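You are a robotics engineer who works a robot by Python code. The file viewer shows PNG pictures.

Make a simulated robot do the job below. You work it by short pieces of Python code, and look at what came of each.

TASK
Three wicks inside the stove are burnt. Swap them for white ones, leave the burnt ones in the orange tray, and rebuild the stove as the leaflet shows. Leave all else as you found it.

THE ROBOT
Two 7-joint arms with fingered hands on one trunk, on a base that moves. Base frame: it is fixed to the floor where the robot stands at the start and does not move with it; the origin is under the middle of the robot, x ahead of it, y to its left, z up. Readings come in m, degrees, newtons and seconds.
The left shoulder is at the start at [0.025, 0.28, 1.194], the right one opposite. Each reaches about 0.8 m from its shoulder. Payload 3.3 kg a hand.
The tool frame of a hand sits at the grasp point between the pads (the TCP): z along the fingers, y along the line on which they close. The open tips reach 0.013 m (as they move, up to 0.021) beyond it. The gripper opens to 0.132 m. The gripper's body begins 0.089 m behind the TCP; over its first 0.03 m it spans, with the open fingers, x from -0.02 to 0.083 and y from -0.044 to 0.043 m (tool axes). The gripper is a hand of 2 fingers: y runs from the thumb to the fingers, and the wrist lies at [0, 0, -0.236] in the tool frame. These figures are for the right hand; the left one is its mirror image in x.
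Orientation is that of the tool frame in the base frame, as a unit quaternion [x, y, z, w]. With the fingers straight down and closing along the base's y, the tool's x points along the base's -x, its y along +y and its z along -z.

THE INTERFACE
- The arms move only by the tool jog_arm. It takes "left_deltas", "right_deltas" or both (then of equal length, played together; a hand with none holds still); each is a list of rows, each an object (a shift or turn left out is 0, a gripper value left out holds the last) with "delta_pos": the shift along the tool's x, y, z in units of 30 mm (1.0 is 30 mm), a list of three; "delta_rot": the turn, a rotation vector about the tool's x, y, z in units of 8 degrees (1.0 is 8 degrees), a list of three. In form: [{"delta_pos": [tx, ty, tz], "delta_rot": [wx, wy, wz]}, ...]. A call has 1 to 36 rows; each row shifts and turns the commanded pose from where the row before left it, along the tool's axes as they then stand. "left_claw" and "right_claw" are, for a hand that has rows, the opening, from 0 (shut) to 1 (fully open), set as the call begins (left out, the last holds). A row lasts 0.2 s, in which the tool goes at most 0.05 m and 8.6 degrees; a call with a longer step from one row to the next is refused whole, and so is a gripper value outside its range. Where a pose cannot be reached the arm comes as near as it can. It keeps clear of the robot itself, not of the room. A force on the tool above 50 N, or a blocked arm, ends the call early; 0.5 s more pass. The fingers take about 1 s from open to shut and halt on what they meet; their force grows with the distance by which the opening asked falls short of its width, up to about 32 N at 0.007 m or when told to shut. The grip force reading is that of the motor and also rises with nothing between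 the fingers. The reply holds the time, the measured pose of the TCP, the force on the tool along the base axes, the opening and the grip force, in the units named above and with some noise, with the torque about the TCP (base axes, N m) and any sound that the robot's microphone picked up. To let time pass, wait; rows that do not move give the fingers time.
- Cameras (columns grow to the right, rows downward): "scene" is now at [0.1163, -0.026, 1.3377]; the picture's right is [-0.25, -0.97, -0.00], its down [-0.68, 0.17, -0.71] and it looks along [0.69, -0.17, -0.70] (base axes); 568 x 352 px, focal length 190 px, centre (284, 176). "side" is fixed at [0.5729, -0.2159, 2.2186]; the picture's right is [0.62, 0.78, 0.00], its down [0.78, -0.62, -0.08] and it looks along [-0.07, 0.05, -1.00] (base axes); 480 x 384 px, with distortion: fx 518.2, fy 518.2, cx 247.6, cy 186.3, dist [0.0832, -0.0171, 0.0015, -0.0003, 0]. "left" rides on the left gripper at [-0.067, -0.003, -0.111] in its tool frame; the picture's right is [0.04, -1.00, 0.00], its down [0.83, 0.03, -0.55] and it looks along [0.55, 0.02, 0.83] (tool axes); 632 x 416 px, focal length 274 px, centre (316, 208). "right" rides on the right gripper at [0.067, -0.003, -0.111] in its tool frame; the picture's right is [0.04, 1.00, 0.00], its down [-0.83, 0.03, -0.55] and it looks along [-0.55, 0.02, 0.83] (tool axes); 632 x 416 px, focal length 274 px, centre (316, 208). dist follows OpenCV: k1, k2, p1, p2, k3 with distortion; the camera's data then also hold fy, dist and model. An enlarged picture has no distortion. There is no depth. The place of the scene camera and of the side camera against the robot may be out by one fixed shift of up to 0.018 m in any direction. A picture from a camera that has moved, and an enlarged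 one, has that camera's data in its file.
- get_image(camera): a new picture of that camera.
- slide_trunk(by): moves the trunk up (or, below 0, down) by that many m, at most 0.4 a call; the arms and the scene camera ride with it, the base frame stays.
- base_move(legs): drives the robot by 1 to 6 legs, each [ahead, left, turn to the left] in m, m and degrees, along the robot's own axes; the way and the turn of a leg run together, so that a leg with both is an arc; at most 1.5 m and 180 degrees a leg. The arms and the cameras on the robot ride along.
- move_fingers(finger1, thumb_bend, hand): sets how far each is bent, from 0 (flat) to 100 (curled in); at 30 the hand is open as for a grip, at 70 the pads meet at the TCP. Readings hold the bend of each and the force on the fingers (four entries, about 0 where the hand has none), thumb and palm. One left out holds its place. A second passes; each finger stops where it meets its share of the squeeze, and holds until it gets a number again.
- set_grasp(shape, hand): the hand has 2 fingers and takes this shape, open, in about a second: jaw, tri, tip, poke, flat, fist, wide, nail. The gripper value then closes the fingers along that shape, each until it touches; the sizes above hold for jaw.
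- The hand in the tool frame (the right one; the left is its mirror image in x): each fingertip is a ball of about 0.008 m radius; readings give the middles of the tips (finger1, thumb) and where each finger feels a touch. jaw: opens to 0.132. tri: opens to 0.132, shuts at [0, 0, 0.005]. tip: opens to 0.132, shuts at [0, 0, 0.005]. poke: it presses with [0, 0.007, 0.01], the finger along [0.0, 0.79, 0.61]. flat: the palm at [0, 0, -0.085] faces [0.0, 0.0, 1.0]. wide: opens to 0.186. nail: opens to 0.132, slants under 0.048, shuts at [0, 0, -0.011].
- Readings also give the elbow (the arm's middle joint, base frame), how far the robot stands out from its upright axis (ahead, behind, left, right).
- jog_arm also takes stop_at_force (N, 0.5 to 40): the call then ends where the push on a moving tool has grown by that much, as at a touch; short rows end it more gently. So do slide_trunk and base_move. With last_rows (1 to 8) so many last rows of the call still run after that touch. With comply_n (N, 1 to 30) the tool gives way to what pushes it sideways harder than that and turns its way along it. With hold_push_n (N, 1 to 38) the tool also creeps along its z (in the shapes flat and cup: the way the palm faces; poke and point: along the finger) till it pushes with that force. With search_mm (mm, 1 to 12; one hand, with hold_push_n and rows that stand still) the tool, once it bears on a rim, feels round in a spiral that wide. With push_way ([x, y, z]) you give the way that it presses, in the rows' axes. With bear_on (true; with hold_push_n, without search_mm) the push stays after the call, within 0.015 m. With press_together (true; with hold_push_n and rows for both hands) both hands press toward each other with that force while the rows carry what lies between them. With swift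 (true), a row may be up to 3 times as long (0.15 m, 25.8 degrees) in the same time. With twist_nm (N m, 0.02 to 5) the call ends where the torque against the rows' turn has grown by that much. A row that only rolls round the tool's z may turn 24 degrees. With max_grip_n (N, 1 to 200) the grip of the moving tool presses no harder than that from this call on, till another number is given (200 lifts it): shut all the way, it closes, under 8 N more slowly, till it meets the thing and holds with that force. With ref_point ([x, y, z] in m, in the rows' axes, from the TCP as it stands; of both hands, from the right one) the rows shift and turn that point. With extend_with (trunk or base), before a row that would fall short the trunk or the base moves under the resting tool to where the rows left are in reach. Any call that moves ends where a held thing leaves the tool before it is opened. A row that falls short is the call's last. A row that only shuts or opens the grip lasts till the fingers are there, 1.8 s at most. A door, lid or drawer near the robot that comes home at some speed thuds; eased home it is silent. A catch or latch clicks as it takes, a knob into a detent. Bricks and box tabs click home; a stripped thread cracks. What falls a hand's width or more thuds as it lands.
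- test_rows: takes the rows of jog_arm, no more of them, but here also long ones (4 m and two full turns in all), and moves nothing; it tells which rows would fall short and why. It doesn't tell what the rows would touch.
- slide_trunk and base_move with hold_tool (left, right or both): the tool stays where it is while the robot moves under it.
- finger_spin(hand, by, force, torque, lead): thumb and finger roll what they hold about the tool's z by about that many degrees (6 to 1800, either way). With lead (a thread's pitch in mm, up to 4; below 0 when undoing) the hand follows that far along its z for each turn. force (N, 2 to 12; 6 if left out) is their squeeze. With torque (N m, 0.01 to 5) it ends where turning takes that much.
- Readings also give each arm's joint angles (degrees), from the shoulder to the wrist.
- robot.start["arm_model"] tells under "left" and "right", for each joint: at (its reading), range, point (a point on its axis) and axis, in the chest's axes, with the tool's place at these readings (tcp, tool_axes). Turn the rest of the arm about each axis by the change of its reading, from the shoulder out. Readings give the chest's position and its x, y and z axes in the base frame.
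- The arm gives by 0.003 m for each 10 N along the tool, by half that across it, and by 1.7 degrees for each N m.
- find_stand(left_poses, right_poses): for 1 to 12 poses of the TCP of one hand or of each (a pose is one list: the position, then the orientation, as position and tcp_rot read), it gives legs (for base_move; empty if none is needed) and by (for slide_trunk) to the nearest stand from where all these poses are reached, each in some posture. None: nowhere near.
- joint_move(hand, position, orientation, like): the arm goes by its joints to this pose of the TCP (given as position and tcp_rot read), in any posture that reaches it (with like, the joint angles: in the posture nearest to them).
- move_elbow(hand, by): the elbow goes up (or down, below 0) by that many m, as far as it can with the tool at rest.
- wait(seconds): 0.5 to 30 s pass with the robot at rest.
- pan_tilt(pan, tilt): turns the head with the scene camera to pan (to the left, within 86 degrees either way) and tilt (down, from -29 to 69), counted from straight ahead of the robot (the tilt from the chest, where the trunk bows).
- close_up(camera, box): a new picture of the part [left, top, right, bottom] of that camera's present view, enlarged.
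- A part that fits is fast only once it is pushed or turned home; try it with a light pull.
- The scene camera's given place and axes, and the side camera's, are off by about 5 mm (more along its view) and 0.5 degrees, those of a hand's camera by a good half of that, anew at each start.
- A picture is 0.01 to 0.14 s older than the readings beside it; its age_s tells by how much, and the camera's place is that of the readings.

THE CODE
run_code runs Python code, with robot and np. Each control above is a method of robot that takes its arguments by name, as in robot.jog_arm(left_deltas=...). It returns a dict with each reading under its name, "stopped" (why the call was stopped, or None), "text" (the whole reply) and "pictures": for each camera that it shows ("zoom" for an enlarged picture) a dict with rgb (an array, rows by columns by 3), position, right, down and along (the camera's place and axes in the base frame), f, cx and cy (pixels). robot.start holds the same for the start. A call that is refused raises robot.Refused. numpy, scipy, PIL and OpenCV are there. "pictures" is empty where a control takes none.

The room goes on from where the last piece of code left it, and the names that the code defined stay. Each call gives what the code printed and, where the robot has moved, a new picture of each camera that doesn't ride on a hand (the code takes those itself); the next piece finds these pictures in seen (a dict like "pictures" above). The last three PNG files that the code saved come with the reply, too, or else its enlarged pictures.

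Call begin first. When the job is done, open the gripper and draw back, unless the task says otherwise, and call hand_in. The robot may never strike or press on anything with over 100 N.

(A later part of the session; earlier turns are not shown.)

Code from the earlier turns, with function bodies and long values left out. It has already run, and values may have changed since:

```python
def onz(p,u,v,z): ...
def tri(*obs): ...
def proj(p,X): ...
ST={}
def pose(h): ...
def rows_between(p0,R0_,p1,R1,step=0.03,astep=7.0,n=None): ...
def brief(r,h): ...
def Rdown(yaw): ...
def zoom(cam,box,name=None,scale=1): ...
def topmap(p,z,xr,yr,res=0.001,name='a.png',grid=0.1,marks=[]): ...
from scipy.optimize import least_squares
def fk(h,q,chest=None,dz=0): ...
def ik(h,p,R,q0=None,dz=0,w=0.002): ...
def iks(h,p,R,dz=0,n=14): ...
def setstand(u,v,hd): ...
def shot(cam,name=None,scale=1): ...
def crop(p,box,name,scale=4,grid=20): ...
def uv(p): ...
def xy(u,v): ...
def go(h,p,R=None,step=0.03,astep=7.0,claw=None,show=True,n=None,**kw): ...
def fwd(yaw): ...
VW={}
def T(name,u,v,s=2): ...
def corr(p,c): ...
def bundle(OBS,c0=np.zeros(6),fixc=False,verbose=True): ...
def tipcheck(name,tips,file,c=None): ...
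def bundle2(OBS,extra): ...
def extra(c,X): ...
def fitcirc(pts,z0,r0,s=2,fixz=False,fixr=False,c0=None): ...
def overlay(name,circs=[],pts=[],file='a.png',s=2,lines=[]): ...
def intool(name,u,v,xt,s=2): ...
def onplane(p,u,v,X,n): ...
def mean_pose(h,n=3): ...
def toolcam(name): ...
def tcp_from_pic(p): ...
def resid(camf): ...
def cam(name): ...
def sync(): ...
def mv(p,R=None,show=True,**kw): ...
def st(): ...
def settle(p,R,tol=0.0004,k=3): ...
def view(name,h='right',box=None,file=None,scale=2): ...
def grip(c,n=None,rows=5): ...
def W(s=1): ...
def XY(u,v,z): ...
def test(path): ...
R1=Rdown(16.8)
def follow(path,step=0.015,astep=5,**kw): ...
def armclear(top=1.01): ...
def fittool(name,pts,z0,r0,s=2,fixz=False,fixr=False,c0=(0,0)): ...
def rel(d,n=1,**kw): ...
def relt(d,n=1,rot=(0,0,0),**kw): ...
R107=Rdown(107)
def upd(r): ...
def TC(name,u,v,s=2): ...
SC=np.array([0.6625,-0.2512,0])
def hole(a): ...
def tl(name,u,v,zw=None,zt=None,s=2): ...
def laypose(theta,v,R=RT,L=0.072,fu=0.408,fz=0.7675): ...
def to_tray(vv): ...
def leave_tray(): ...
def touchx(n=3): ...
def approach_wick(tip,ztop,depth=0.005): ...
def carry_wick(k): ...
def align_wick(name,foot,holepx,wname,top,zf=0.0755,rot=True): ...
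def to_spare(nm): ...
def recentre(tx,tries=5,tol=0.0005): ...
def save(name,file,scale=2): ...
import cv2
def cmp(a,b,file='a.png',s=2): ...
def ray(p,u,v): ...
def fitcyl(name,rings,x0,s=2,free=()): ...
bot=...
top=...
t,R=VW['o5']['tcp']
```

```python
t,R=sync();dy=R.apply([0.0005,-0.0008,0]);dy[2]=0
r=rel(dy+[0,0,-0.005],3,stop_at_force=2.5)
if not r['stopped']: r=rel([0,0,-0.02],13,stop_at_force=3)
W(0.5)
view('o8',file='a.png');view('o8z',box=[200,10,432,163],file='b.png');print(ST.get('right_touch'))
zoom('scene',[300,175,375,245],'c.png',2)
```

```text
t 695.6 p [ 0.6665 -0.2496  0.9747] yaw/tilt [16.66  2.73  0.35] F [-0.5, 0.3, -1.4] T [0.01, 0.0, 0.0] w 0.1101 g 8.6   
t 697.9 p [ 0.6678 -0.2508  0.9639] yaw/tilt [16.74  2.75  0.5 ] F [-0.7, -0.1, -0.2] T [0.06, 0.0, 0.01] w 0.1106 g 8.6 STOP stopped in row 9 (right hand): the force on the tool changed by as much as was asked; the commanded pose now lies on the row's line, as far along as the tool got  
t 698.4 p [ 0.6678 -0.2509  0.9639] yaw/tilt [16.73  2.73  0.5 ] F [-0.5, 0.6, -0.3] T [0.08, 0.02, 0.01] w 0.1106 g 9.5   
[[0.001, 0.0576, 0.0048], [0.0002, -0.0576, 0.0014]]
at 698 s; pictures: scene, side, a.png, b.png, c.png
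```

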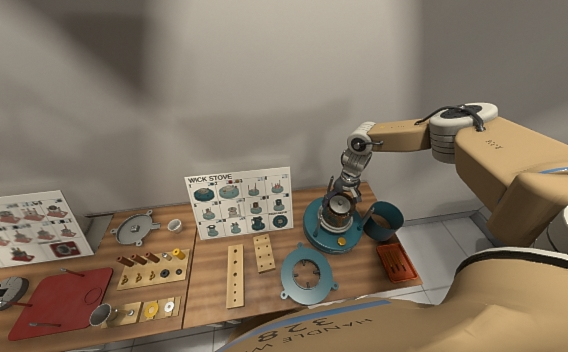

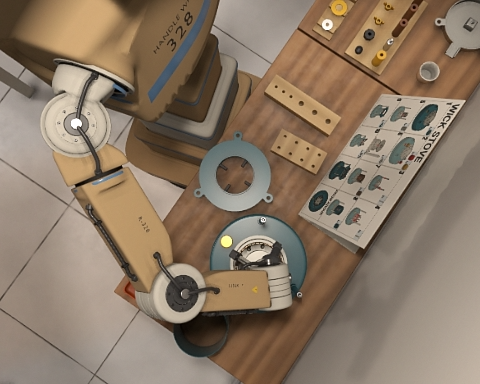

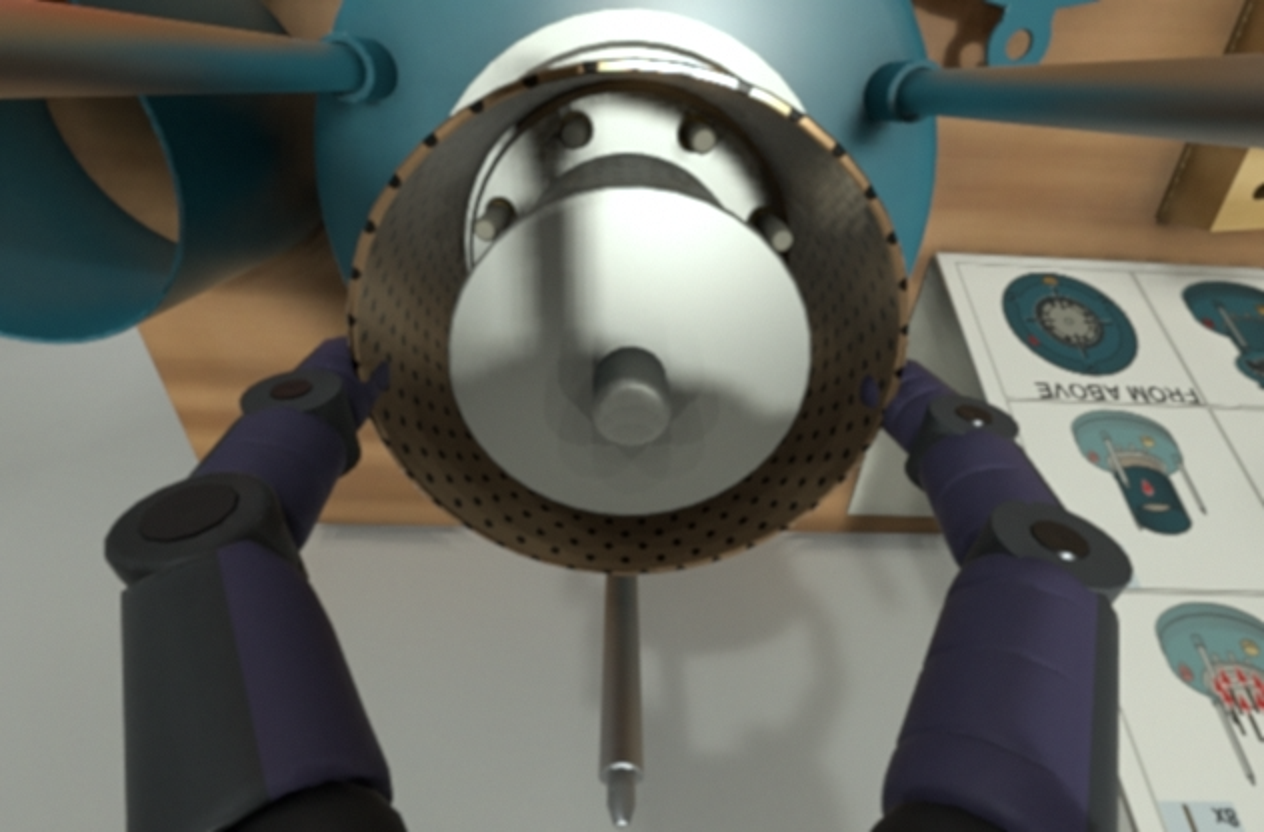

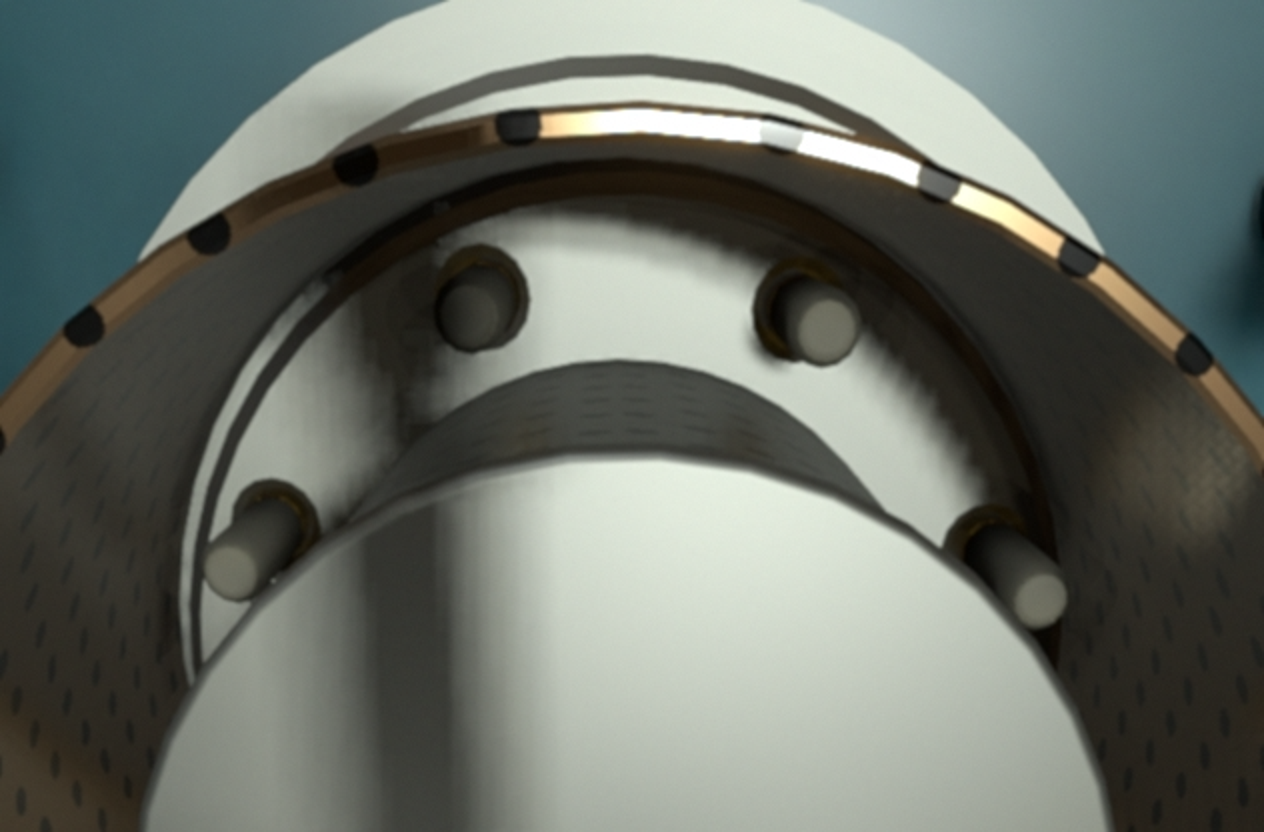

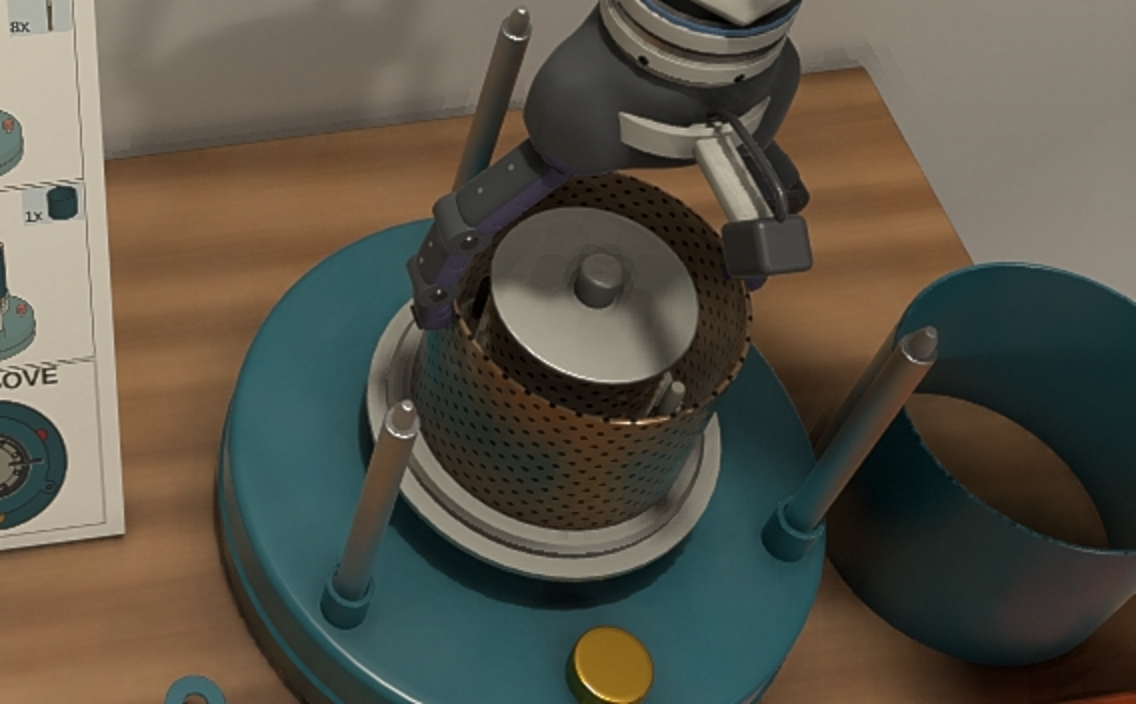

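```python
grip(1.0,None,5)
rel([0,0,0.032],6,stop_at_force=4)
mv(VW['os0']['tcp'][0],VW['os0']['tcp'][1]);W(0.5)
view('o9',file='a.png');cmp('os0','o9','b.png')
```

```text
t 700.4 p [ 0.6676 -0.2498  0.9649] yaw/tilt [16.66  2.56  0.3 ] F [-0.8, 0.3, 0.3] T [-0.01, -0.04, -0.02] w 0.1321 g 0.0   
[[0.0, 0.074, 0.0047], [-0.0004, -0.0746, 0.0062]] [0.0, 0.1, 0.1, 0.0, 0.0, 0.0]
t 702.2 p [ 0.6689 -0.2499  0.9944] yaw/tilt [16.74  2.67  0.4 ] F [-0.2, -0.5, 0.4] T [0.01, 0.02, 0.01] w 0.1321 g 0.1   
t 702.9 p [ 0.6618 -0.2531  0.9978] yaw/tilt [17.27  0.09 -0.21] F [0.0, -0.2, -0.1] T [0.0, -0.03, 0.02] w 0.1321 g 0.0   
t 703.4 p [ 0.6646 -0.2526  0.9968] yaw/tilt [17.15  0.06 -0.06] F [0.5, 0.1, 0.2] T [0.02, -0.02, -0.05] w 0.1321 g 0.1
at 703 s; pictures: scene, side, a.png, b.png
```

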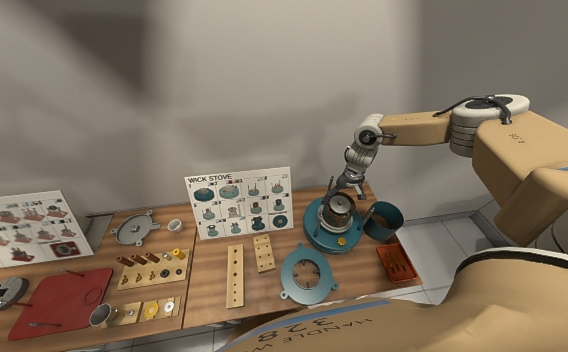

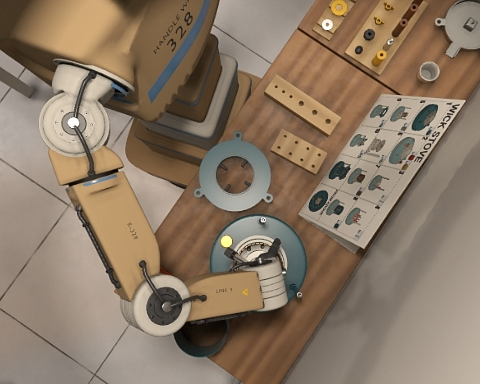

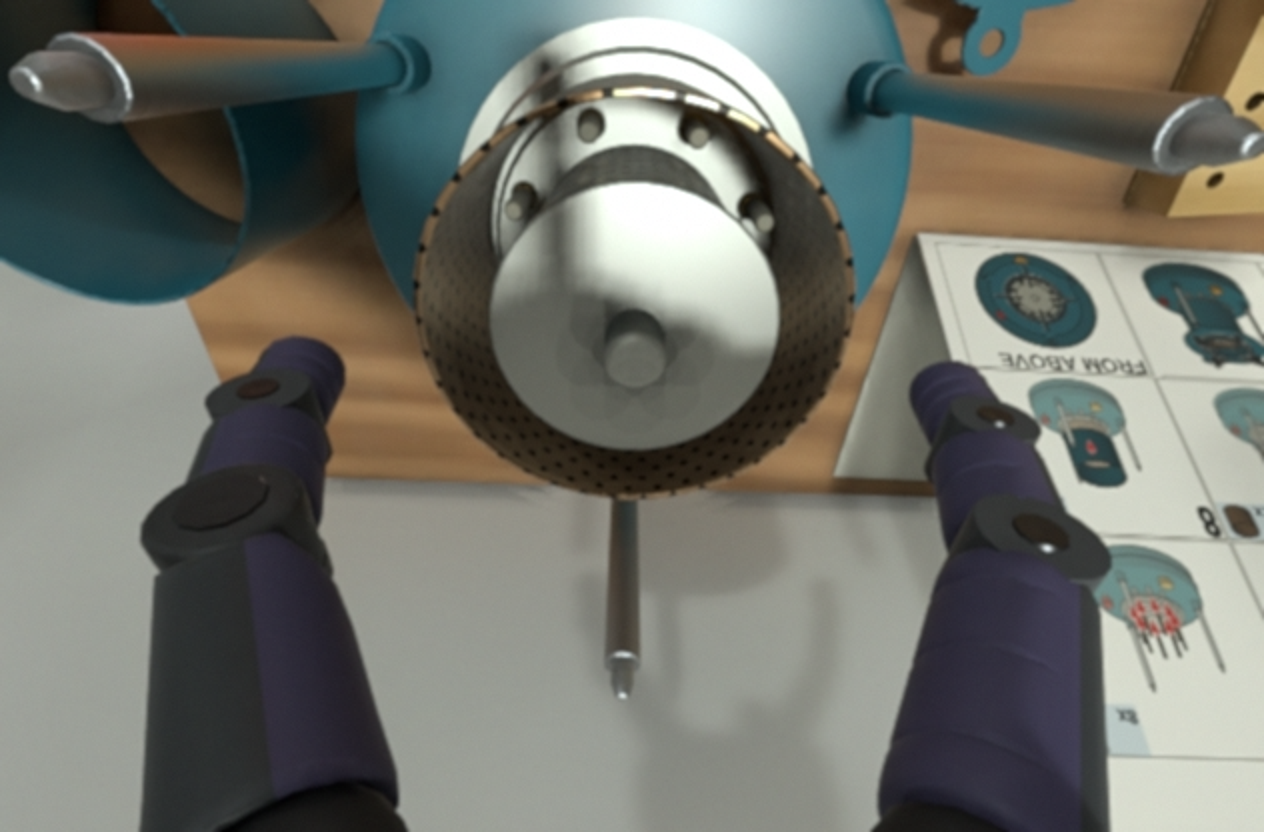

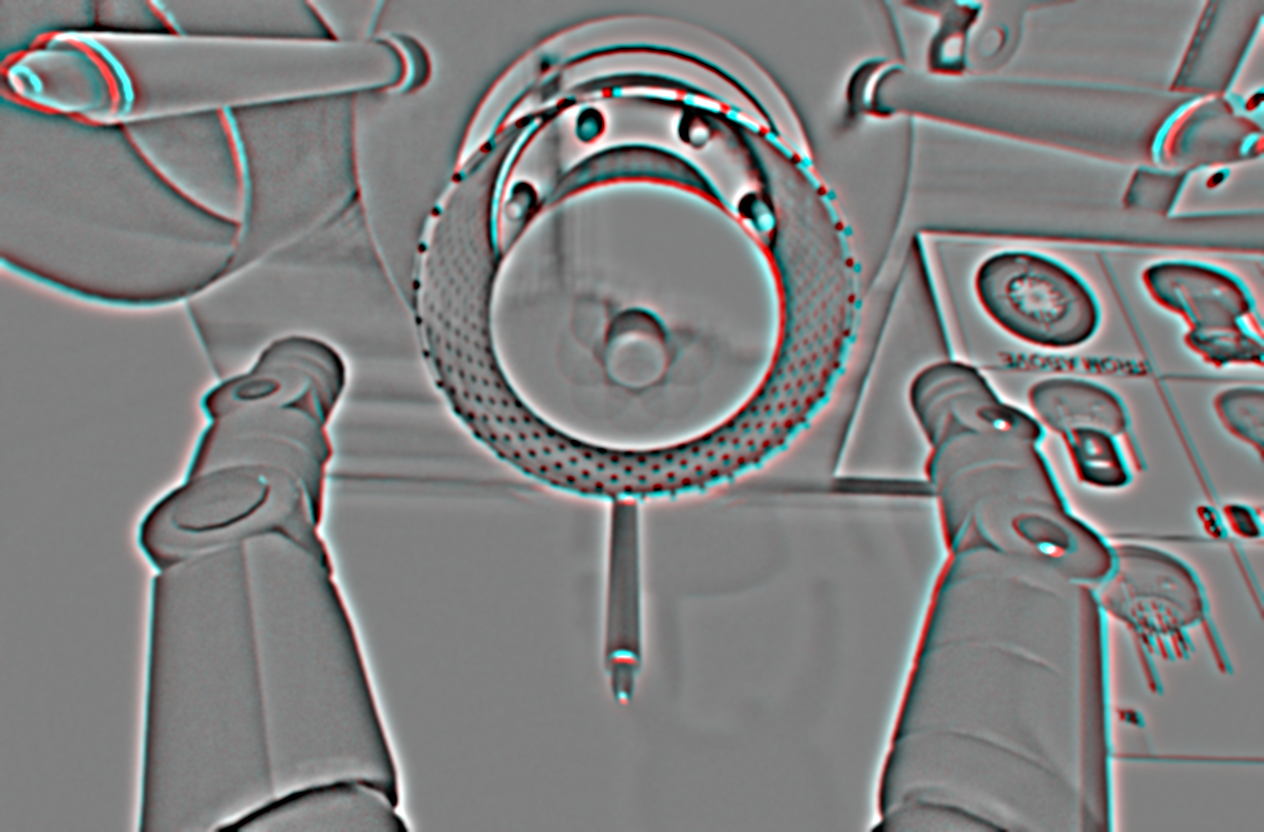

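```python
mv(np.r_[SC[:2],1.125],R1,step=0.02)
upd(robot.set_grasp(shape='wide',hand='right'));grip(0.93,15,3)
P=VW['cas_p2']['tcp'][0]
path=[(np.r_[P[:2],1.125],R107),(np.r_[P[:2],0.97],R107),(P,R107)]
test(path)
ok=follow(path[:2],step=0.02,astep=6)
if ok: mv(P,R107,step=0.01,stop_at_force=4)
W(0.5);armclear()
view('c0',file='a.png');cmp('cas_p2','c0','b.png');save('cas_l','c.png')
```

```text
t 705.3 p [ 0.6611 -0.2496  1.1263] yaw/tilt [16.72  0.03 -0.02] F [-0.1, -0.7, 0.2] T [0.01, -0.01, 0.0] w 0.1321 g 0.1   
t 707.3 p [ 0.6612 -0.2499  1.1262] yaw/tilt [16.77  0.1  -0.06] F [0.2, -0.3, -0.8] T [0.01, -0.01, 0.01] w 0.1718 g 0.0   
[[-0.0001, 0.0943, -0.0069], [0.0004, -0.0945, -0.0092]] [0.1, 0.1, 0.0, 0.1, 0.0, 0.0]
17 every row is in reach
right fingertips at the last pose, as now bent (base frame): [[0.601, -0.496, 0.927], [0.782, -0.442, 0.93]]
t 711.2 p [ 0.6905 -0.468   1.1235] yaw/tilt [106.93   0.03  -0.11] F [-0.3, -0.6, 0.2] T [-0.02, 0.01, -0.03] w 0.1722 g 0.1   
t 713.3 p [ 0.6913 -0.4671  0.9699] yaw/tilt [106.85   0.06  -0.08] F [-0.5, 0.7, -0.1] T [0.01, 0.03, -0.03] w 0.1722 g 0.1   
t 715.6 p [ 0.6926 -0.4682  0.9216] yaw/tilt [106.93  -0.06  -0.11] F [-0.3, -0.1, 0.8] T [0.02, -0.02, 0.02] w 0.1722 g 0.2   
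t 716.1 p [ 0.6923 -0.4682  0.9217] yaw/tilt [106.95  -0.04  -0.12] F [-0.2, 0.4, 0.0] T [-0.04, 0.01, 0.04] w 0.1722 g 0.0   
q [65.4, 63.2, -124.9, 56.5, -33.7, 17.3, -67.7] elbow [0.5387, -0.4633, 1.3772] axis distance to stove: forearm, wrist [np.float64(0.177), np.float64(0.1)]
at 716 s; pictures: scene, side, a.png, b.png, c.png
```

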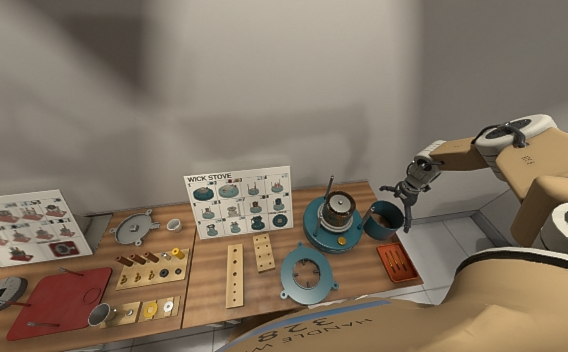

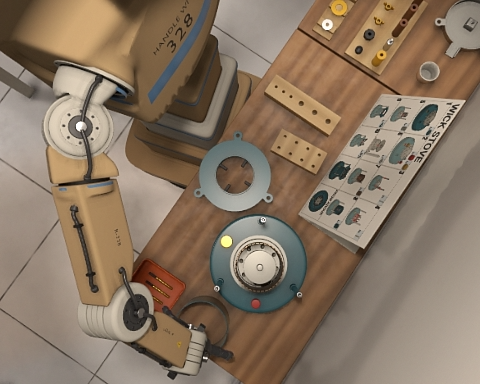

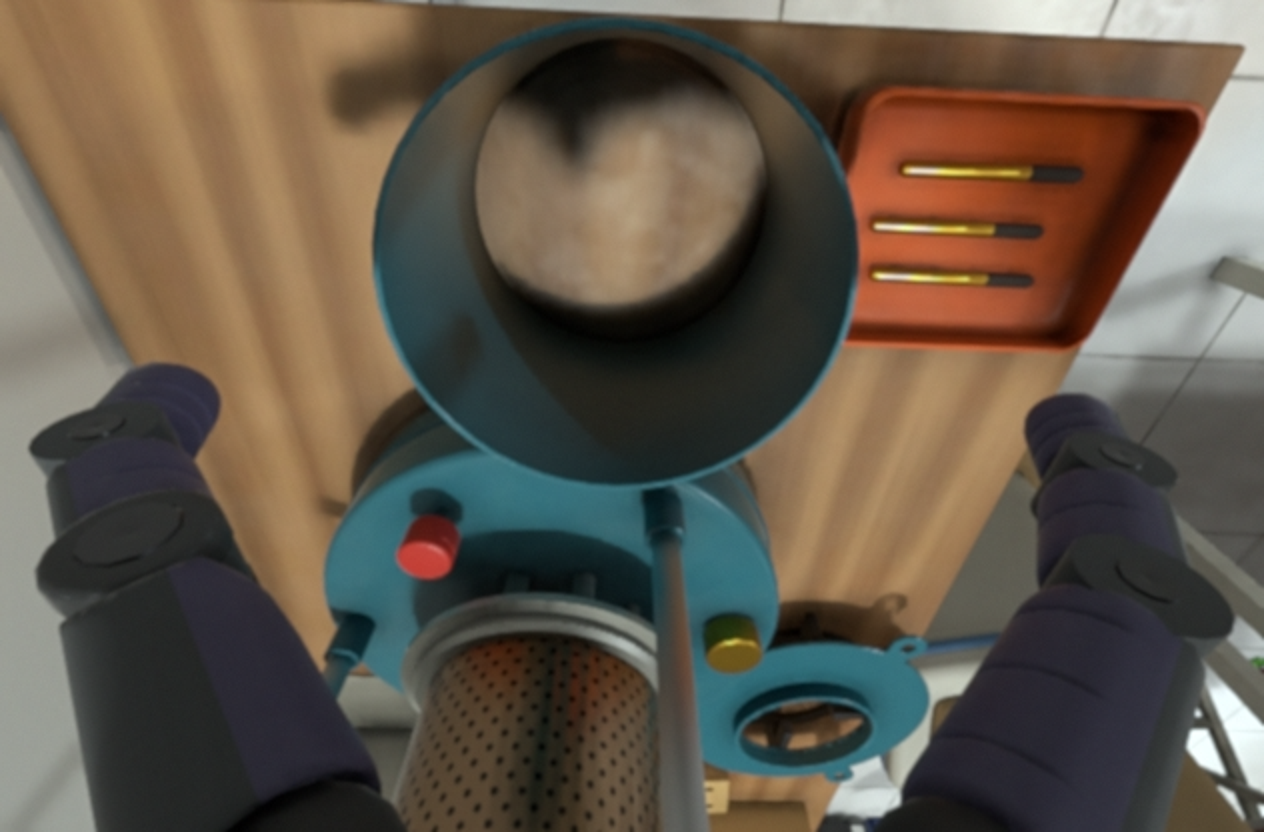

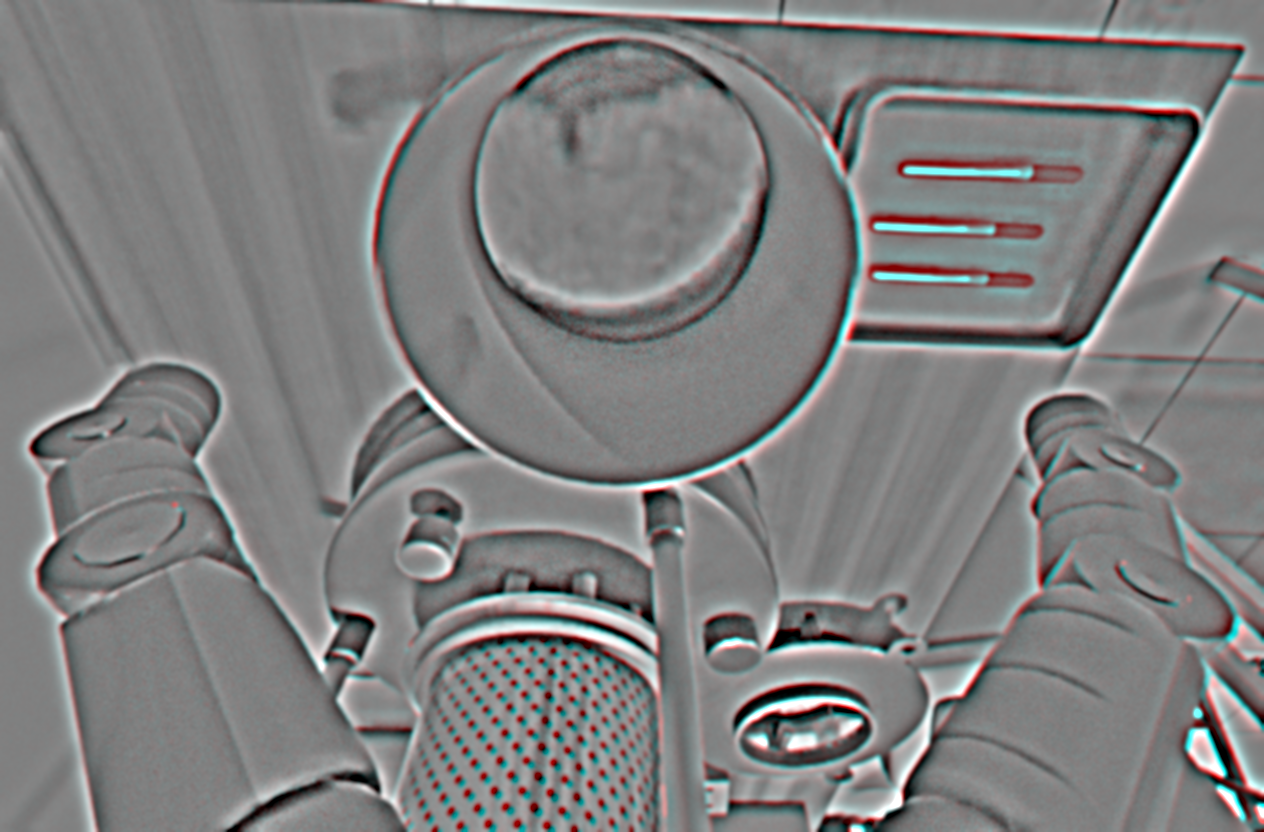

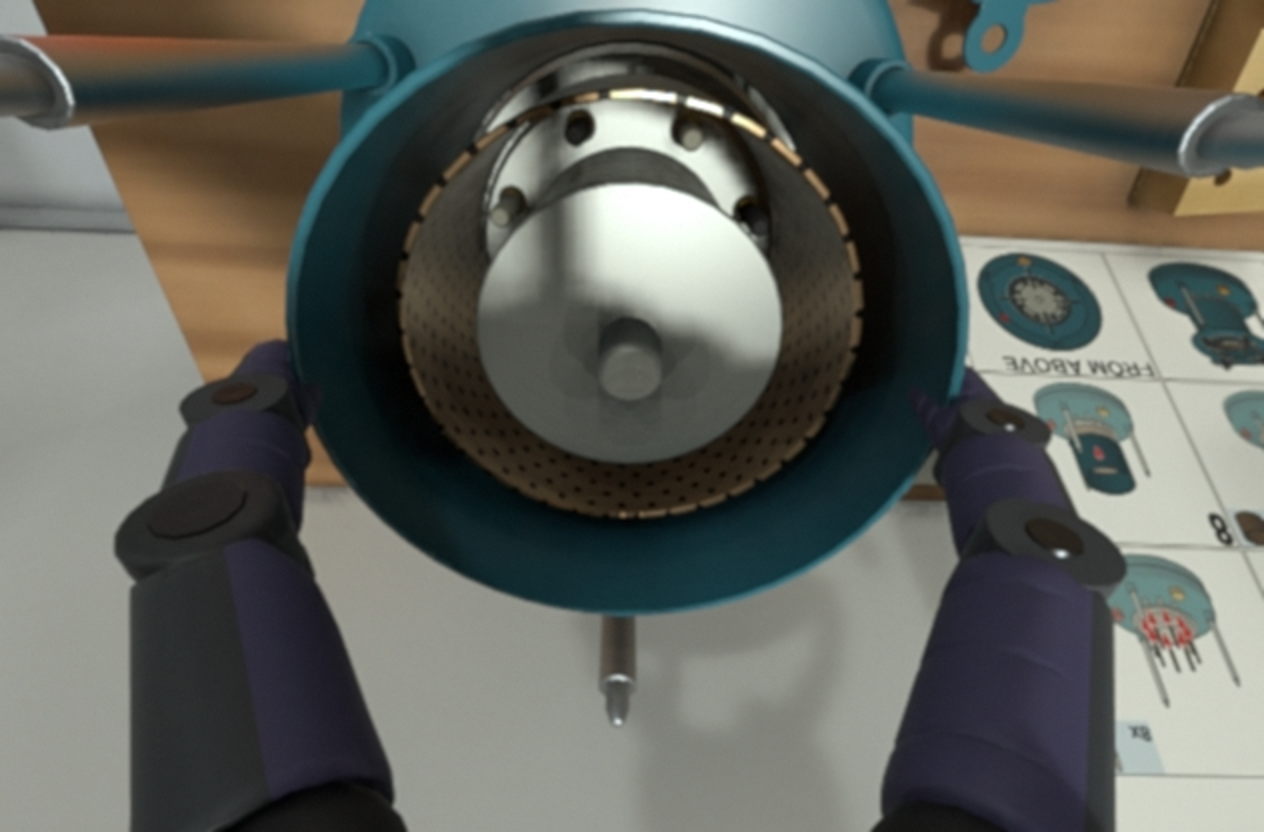

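```python
r=rel([0,0,-0.0503],12,stop_at_force=3);W(0.5)
view('c1',file='a.png');cmp('cas_g','c1','b.png');cmp('cas_pg','c1','c.png')
```

```text
t 719.0 p [ 0.6929 -0.4683  0.8723] yaw/tilt [106.77  -0.01  -0.11] F [-0.3, -0.3, 0.0] T [-0.01, 0.0, 0.01] w 0.1722 g 0.0   
t 719.5 p [ 0.693  -0.4681  0.8722] yaw/tilt [106.79   0.    -0.14] F [0.1, -0.2, 0.3] T [-0.01, 0.02, 0.0] w 0.1722 g 0.0
at 719 s; pictures: scene, side, a.png, b.png, c.png
```

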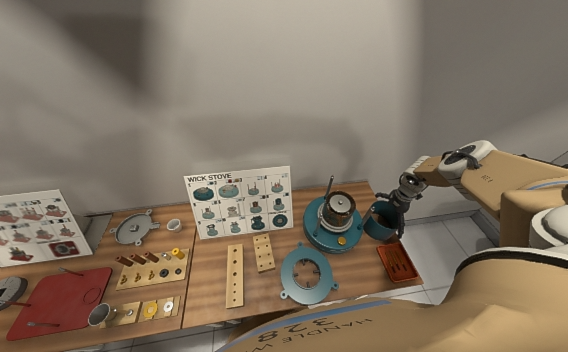

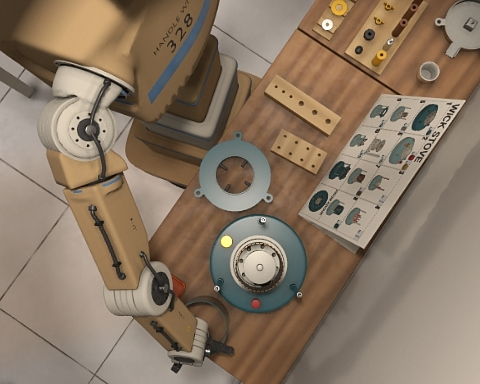

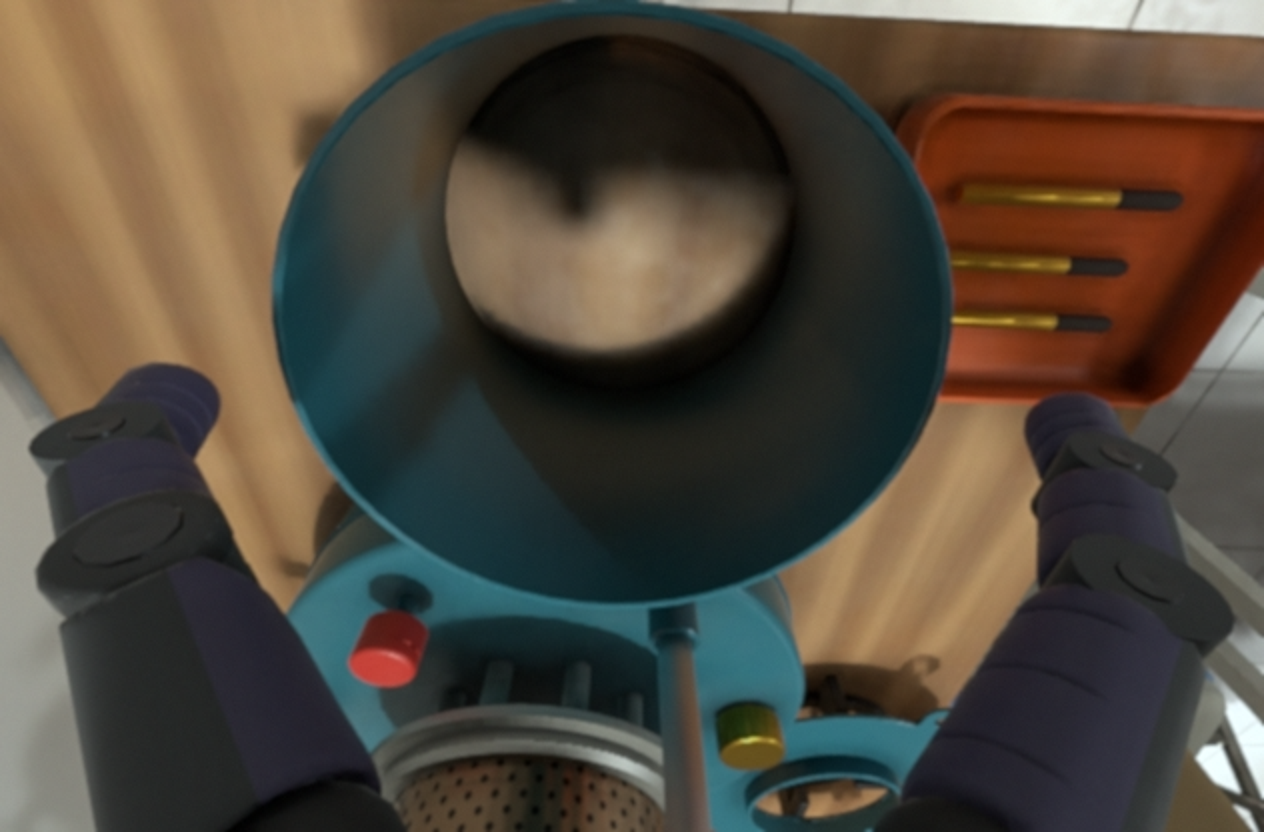

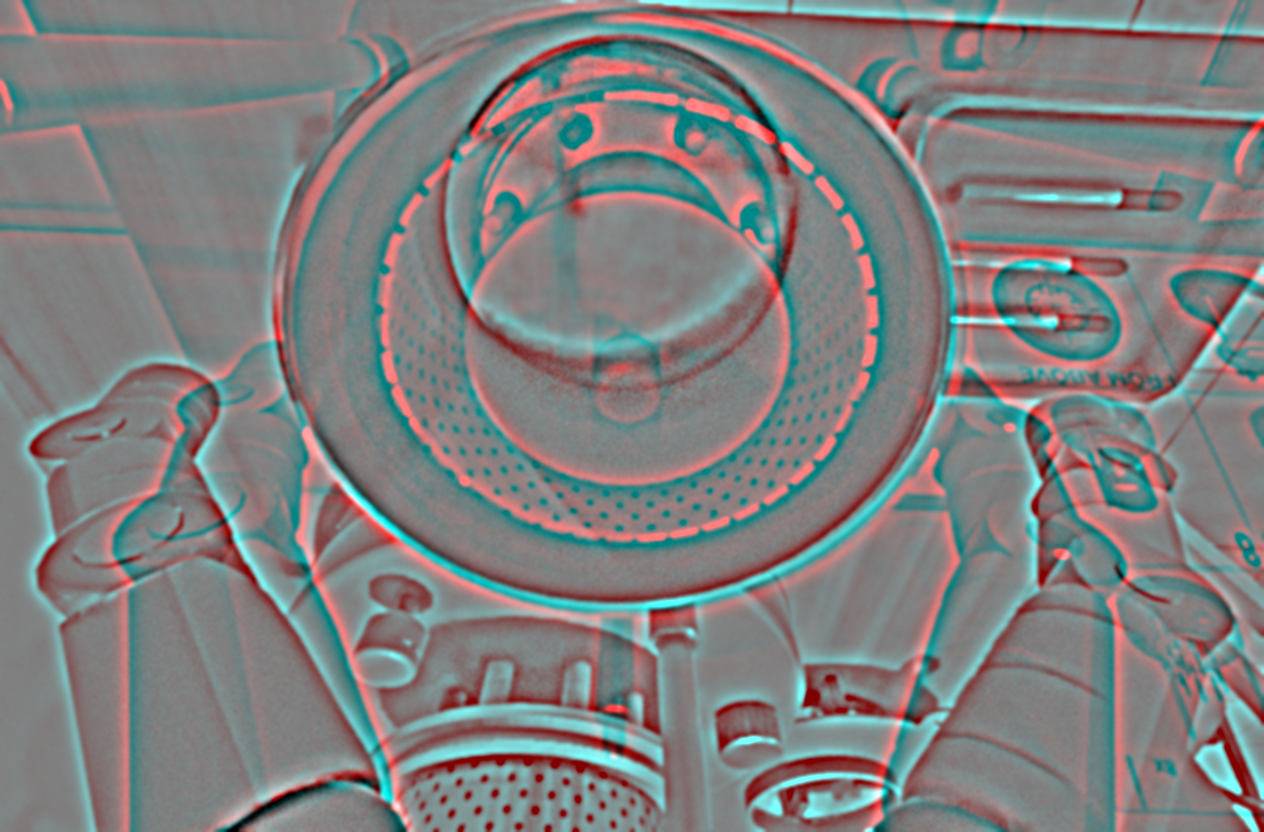

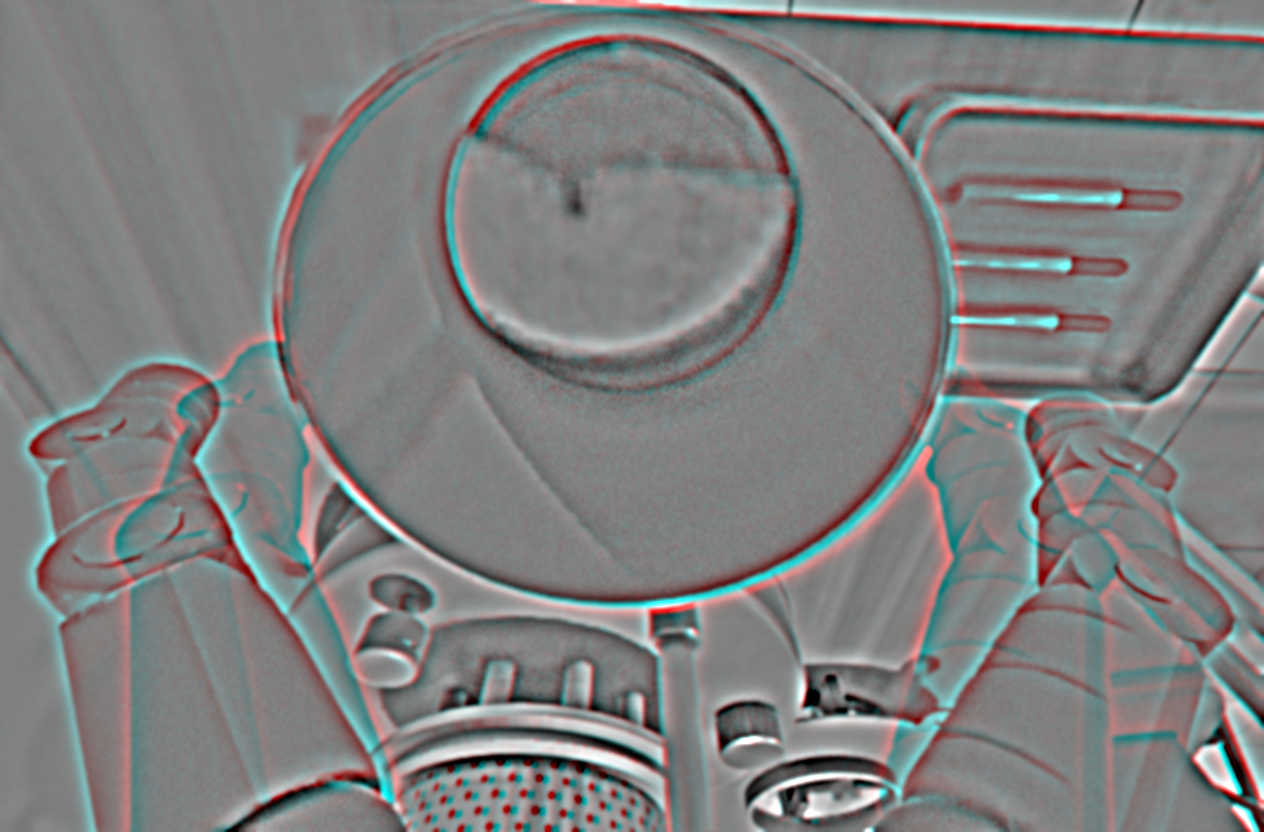

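```python
a=fittool('c1',[(273,300),(300,180),(380,75),(500,15),(620,0),(740,22),(850,85),(925,190),(952,300),(930,420),(850,523),(620,604),(420,555),(310,430)],-0.008,0.0686,fixr=True)
b=fittool('cas_l',[(287,310),(310,185),(390,85),(500,28),(630,9),(750,28),(860,92),(940,200),(967,320),(945,430),(860,535),(630,613),(430,560),(320,440)],-0.008,0.0686,fixr=True)
d=a[:3]-b[:3];print(d)
relt([a[0]-0.0001,d[1]+0.0005,d[2]],2)
view('c2');cmp('cas_l','c2','a.png')
grip(0,15,6);tx=touchx(2)
view('c3',file='c.png');cmp('cas_l','c3','b.png')
```

```text
tool c [ 0.0018 -0.0029 -0.0058] r 0.0686 rms mm 0.57 world [ 0.6963 -0.4689  0.8781]
tool c [ 0.0007 -0.0002 -0.0075] r 0.0686 rms mm 0.47 world [ 0.6622 -0.2521  0.9961]
[ 0.0011 -0.0027  0.0017]
t 720.1 p [ 0.6952 -0.4693  0.8702] yaw/tilt [106.86  -0.05  -0.03] F [-0.1, 0.7, 0.0] T [-0.01, 0.0, 0.01] w 0.1722 g 0.1   
t 723.1 p [ 0.6959 -0.4685  0.87  ] yaw/tilt [106.66  -0.06  -0.23] F [-0.5, -0.1, 2.8] T [0.03, -0.08, -0.07] w 0.1298 g 15.4   
[[0.0002, 0.0742, 0.005], [0.0004, -0.0771, 0.0025]] [16.6, 0.1, 0.1, 0.0, 17.2, 0.0]
touch mean [ 0.0011  0.0675 -0.0081 -0.0011 -0.0698 -0.0067] x [ 0.0012 -0.0008  0.001  -0.0014] w 0.1298 g 14.5
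at 724 s; pictures: scene, side, a.png, c.png, b.png
```

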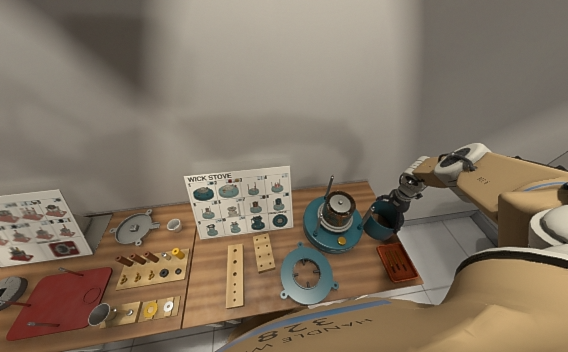

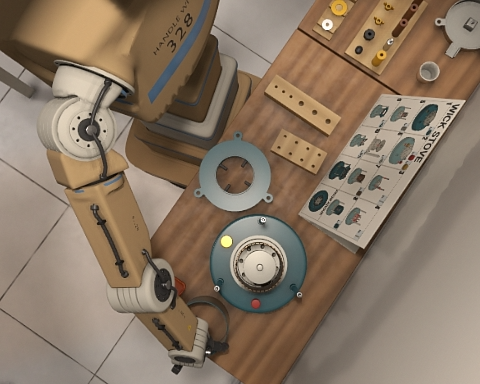

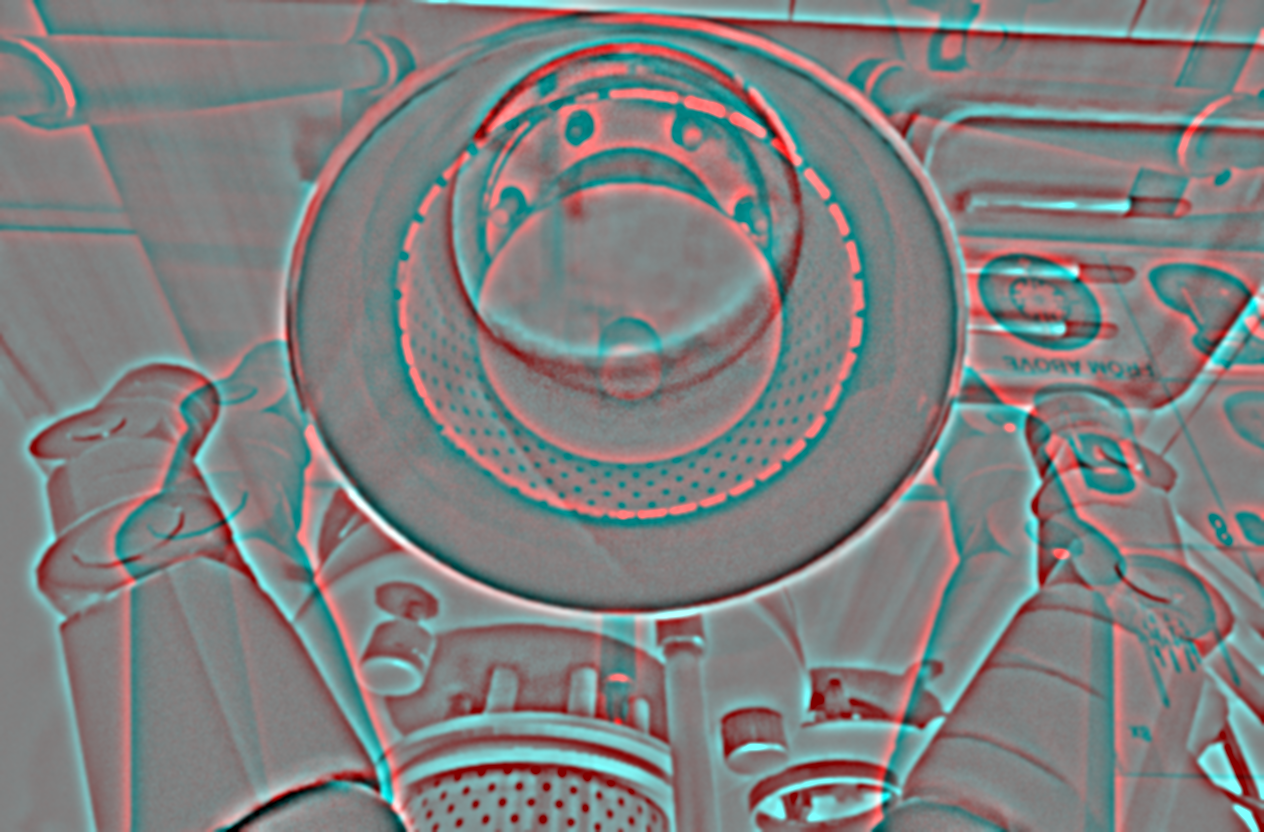

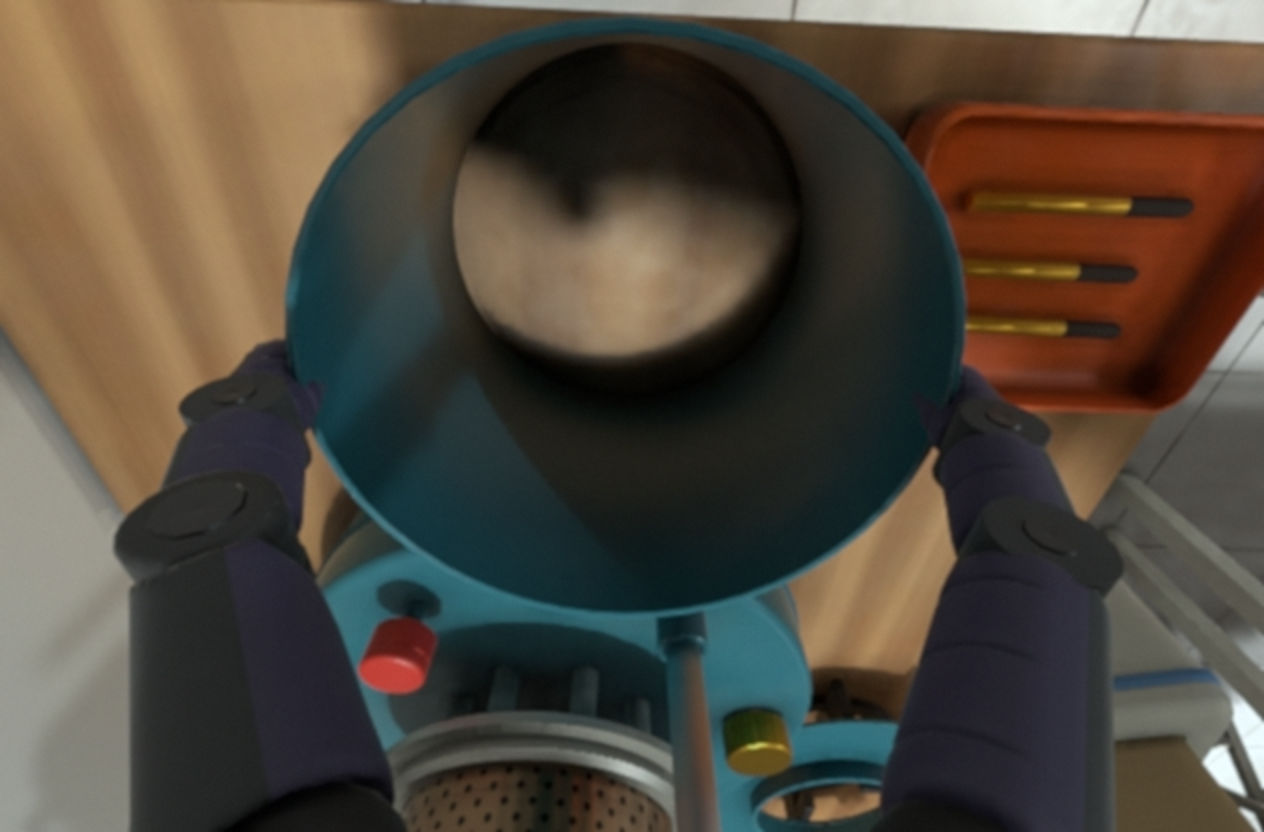

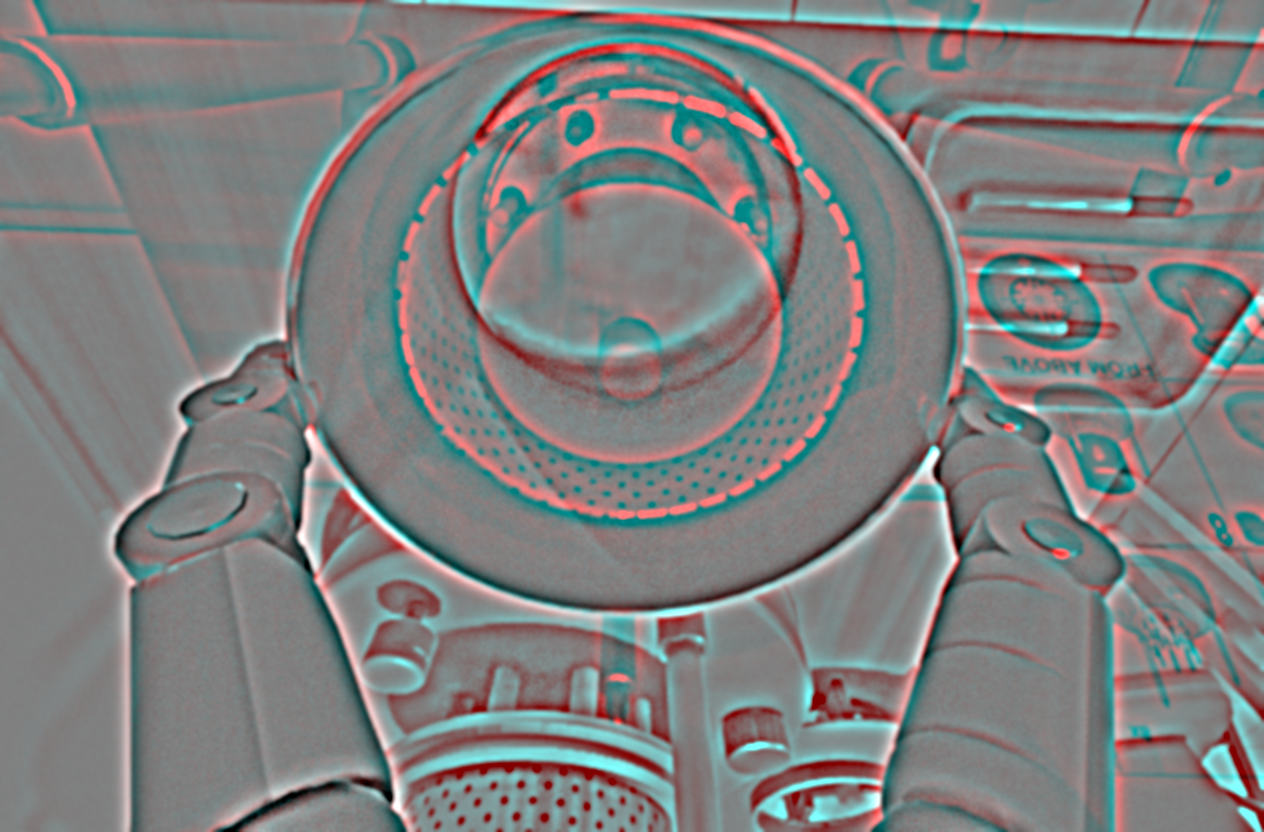

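```python
r=rel([0,0,0.04],8,stop_at_force=8);W(1.5)
view('c4',file='a.png');cmp('c3','c4','b.png');print(ST.get('right_touch'))
```

```text
t 726.2 p [ 0.6946 -0.4682  0.9086] yaw/tilt [106.86  -0.04  -0.11] F [-0.1, 0.6, -2.4] T [-0.04, -0.01, -0.01] w 0.13 g 14.7   
t 727.7 p [ 0.6948 -0.4682  0.9086] yaw/tilt [106.83  -0.06  -0.12] F [0.3, -0.3, -1.6] T [-0.03, 0.0, 0.02] w 0.13 g 14.4   
[[0.0009, 0.0672, -0.0067], [-0.0007, -0.0705, -0.0064]]
at 728 s; pictures: scene, side, a.png, b.png
```

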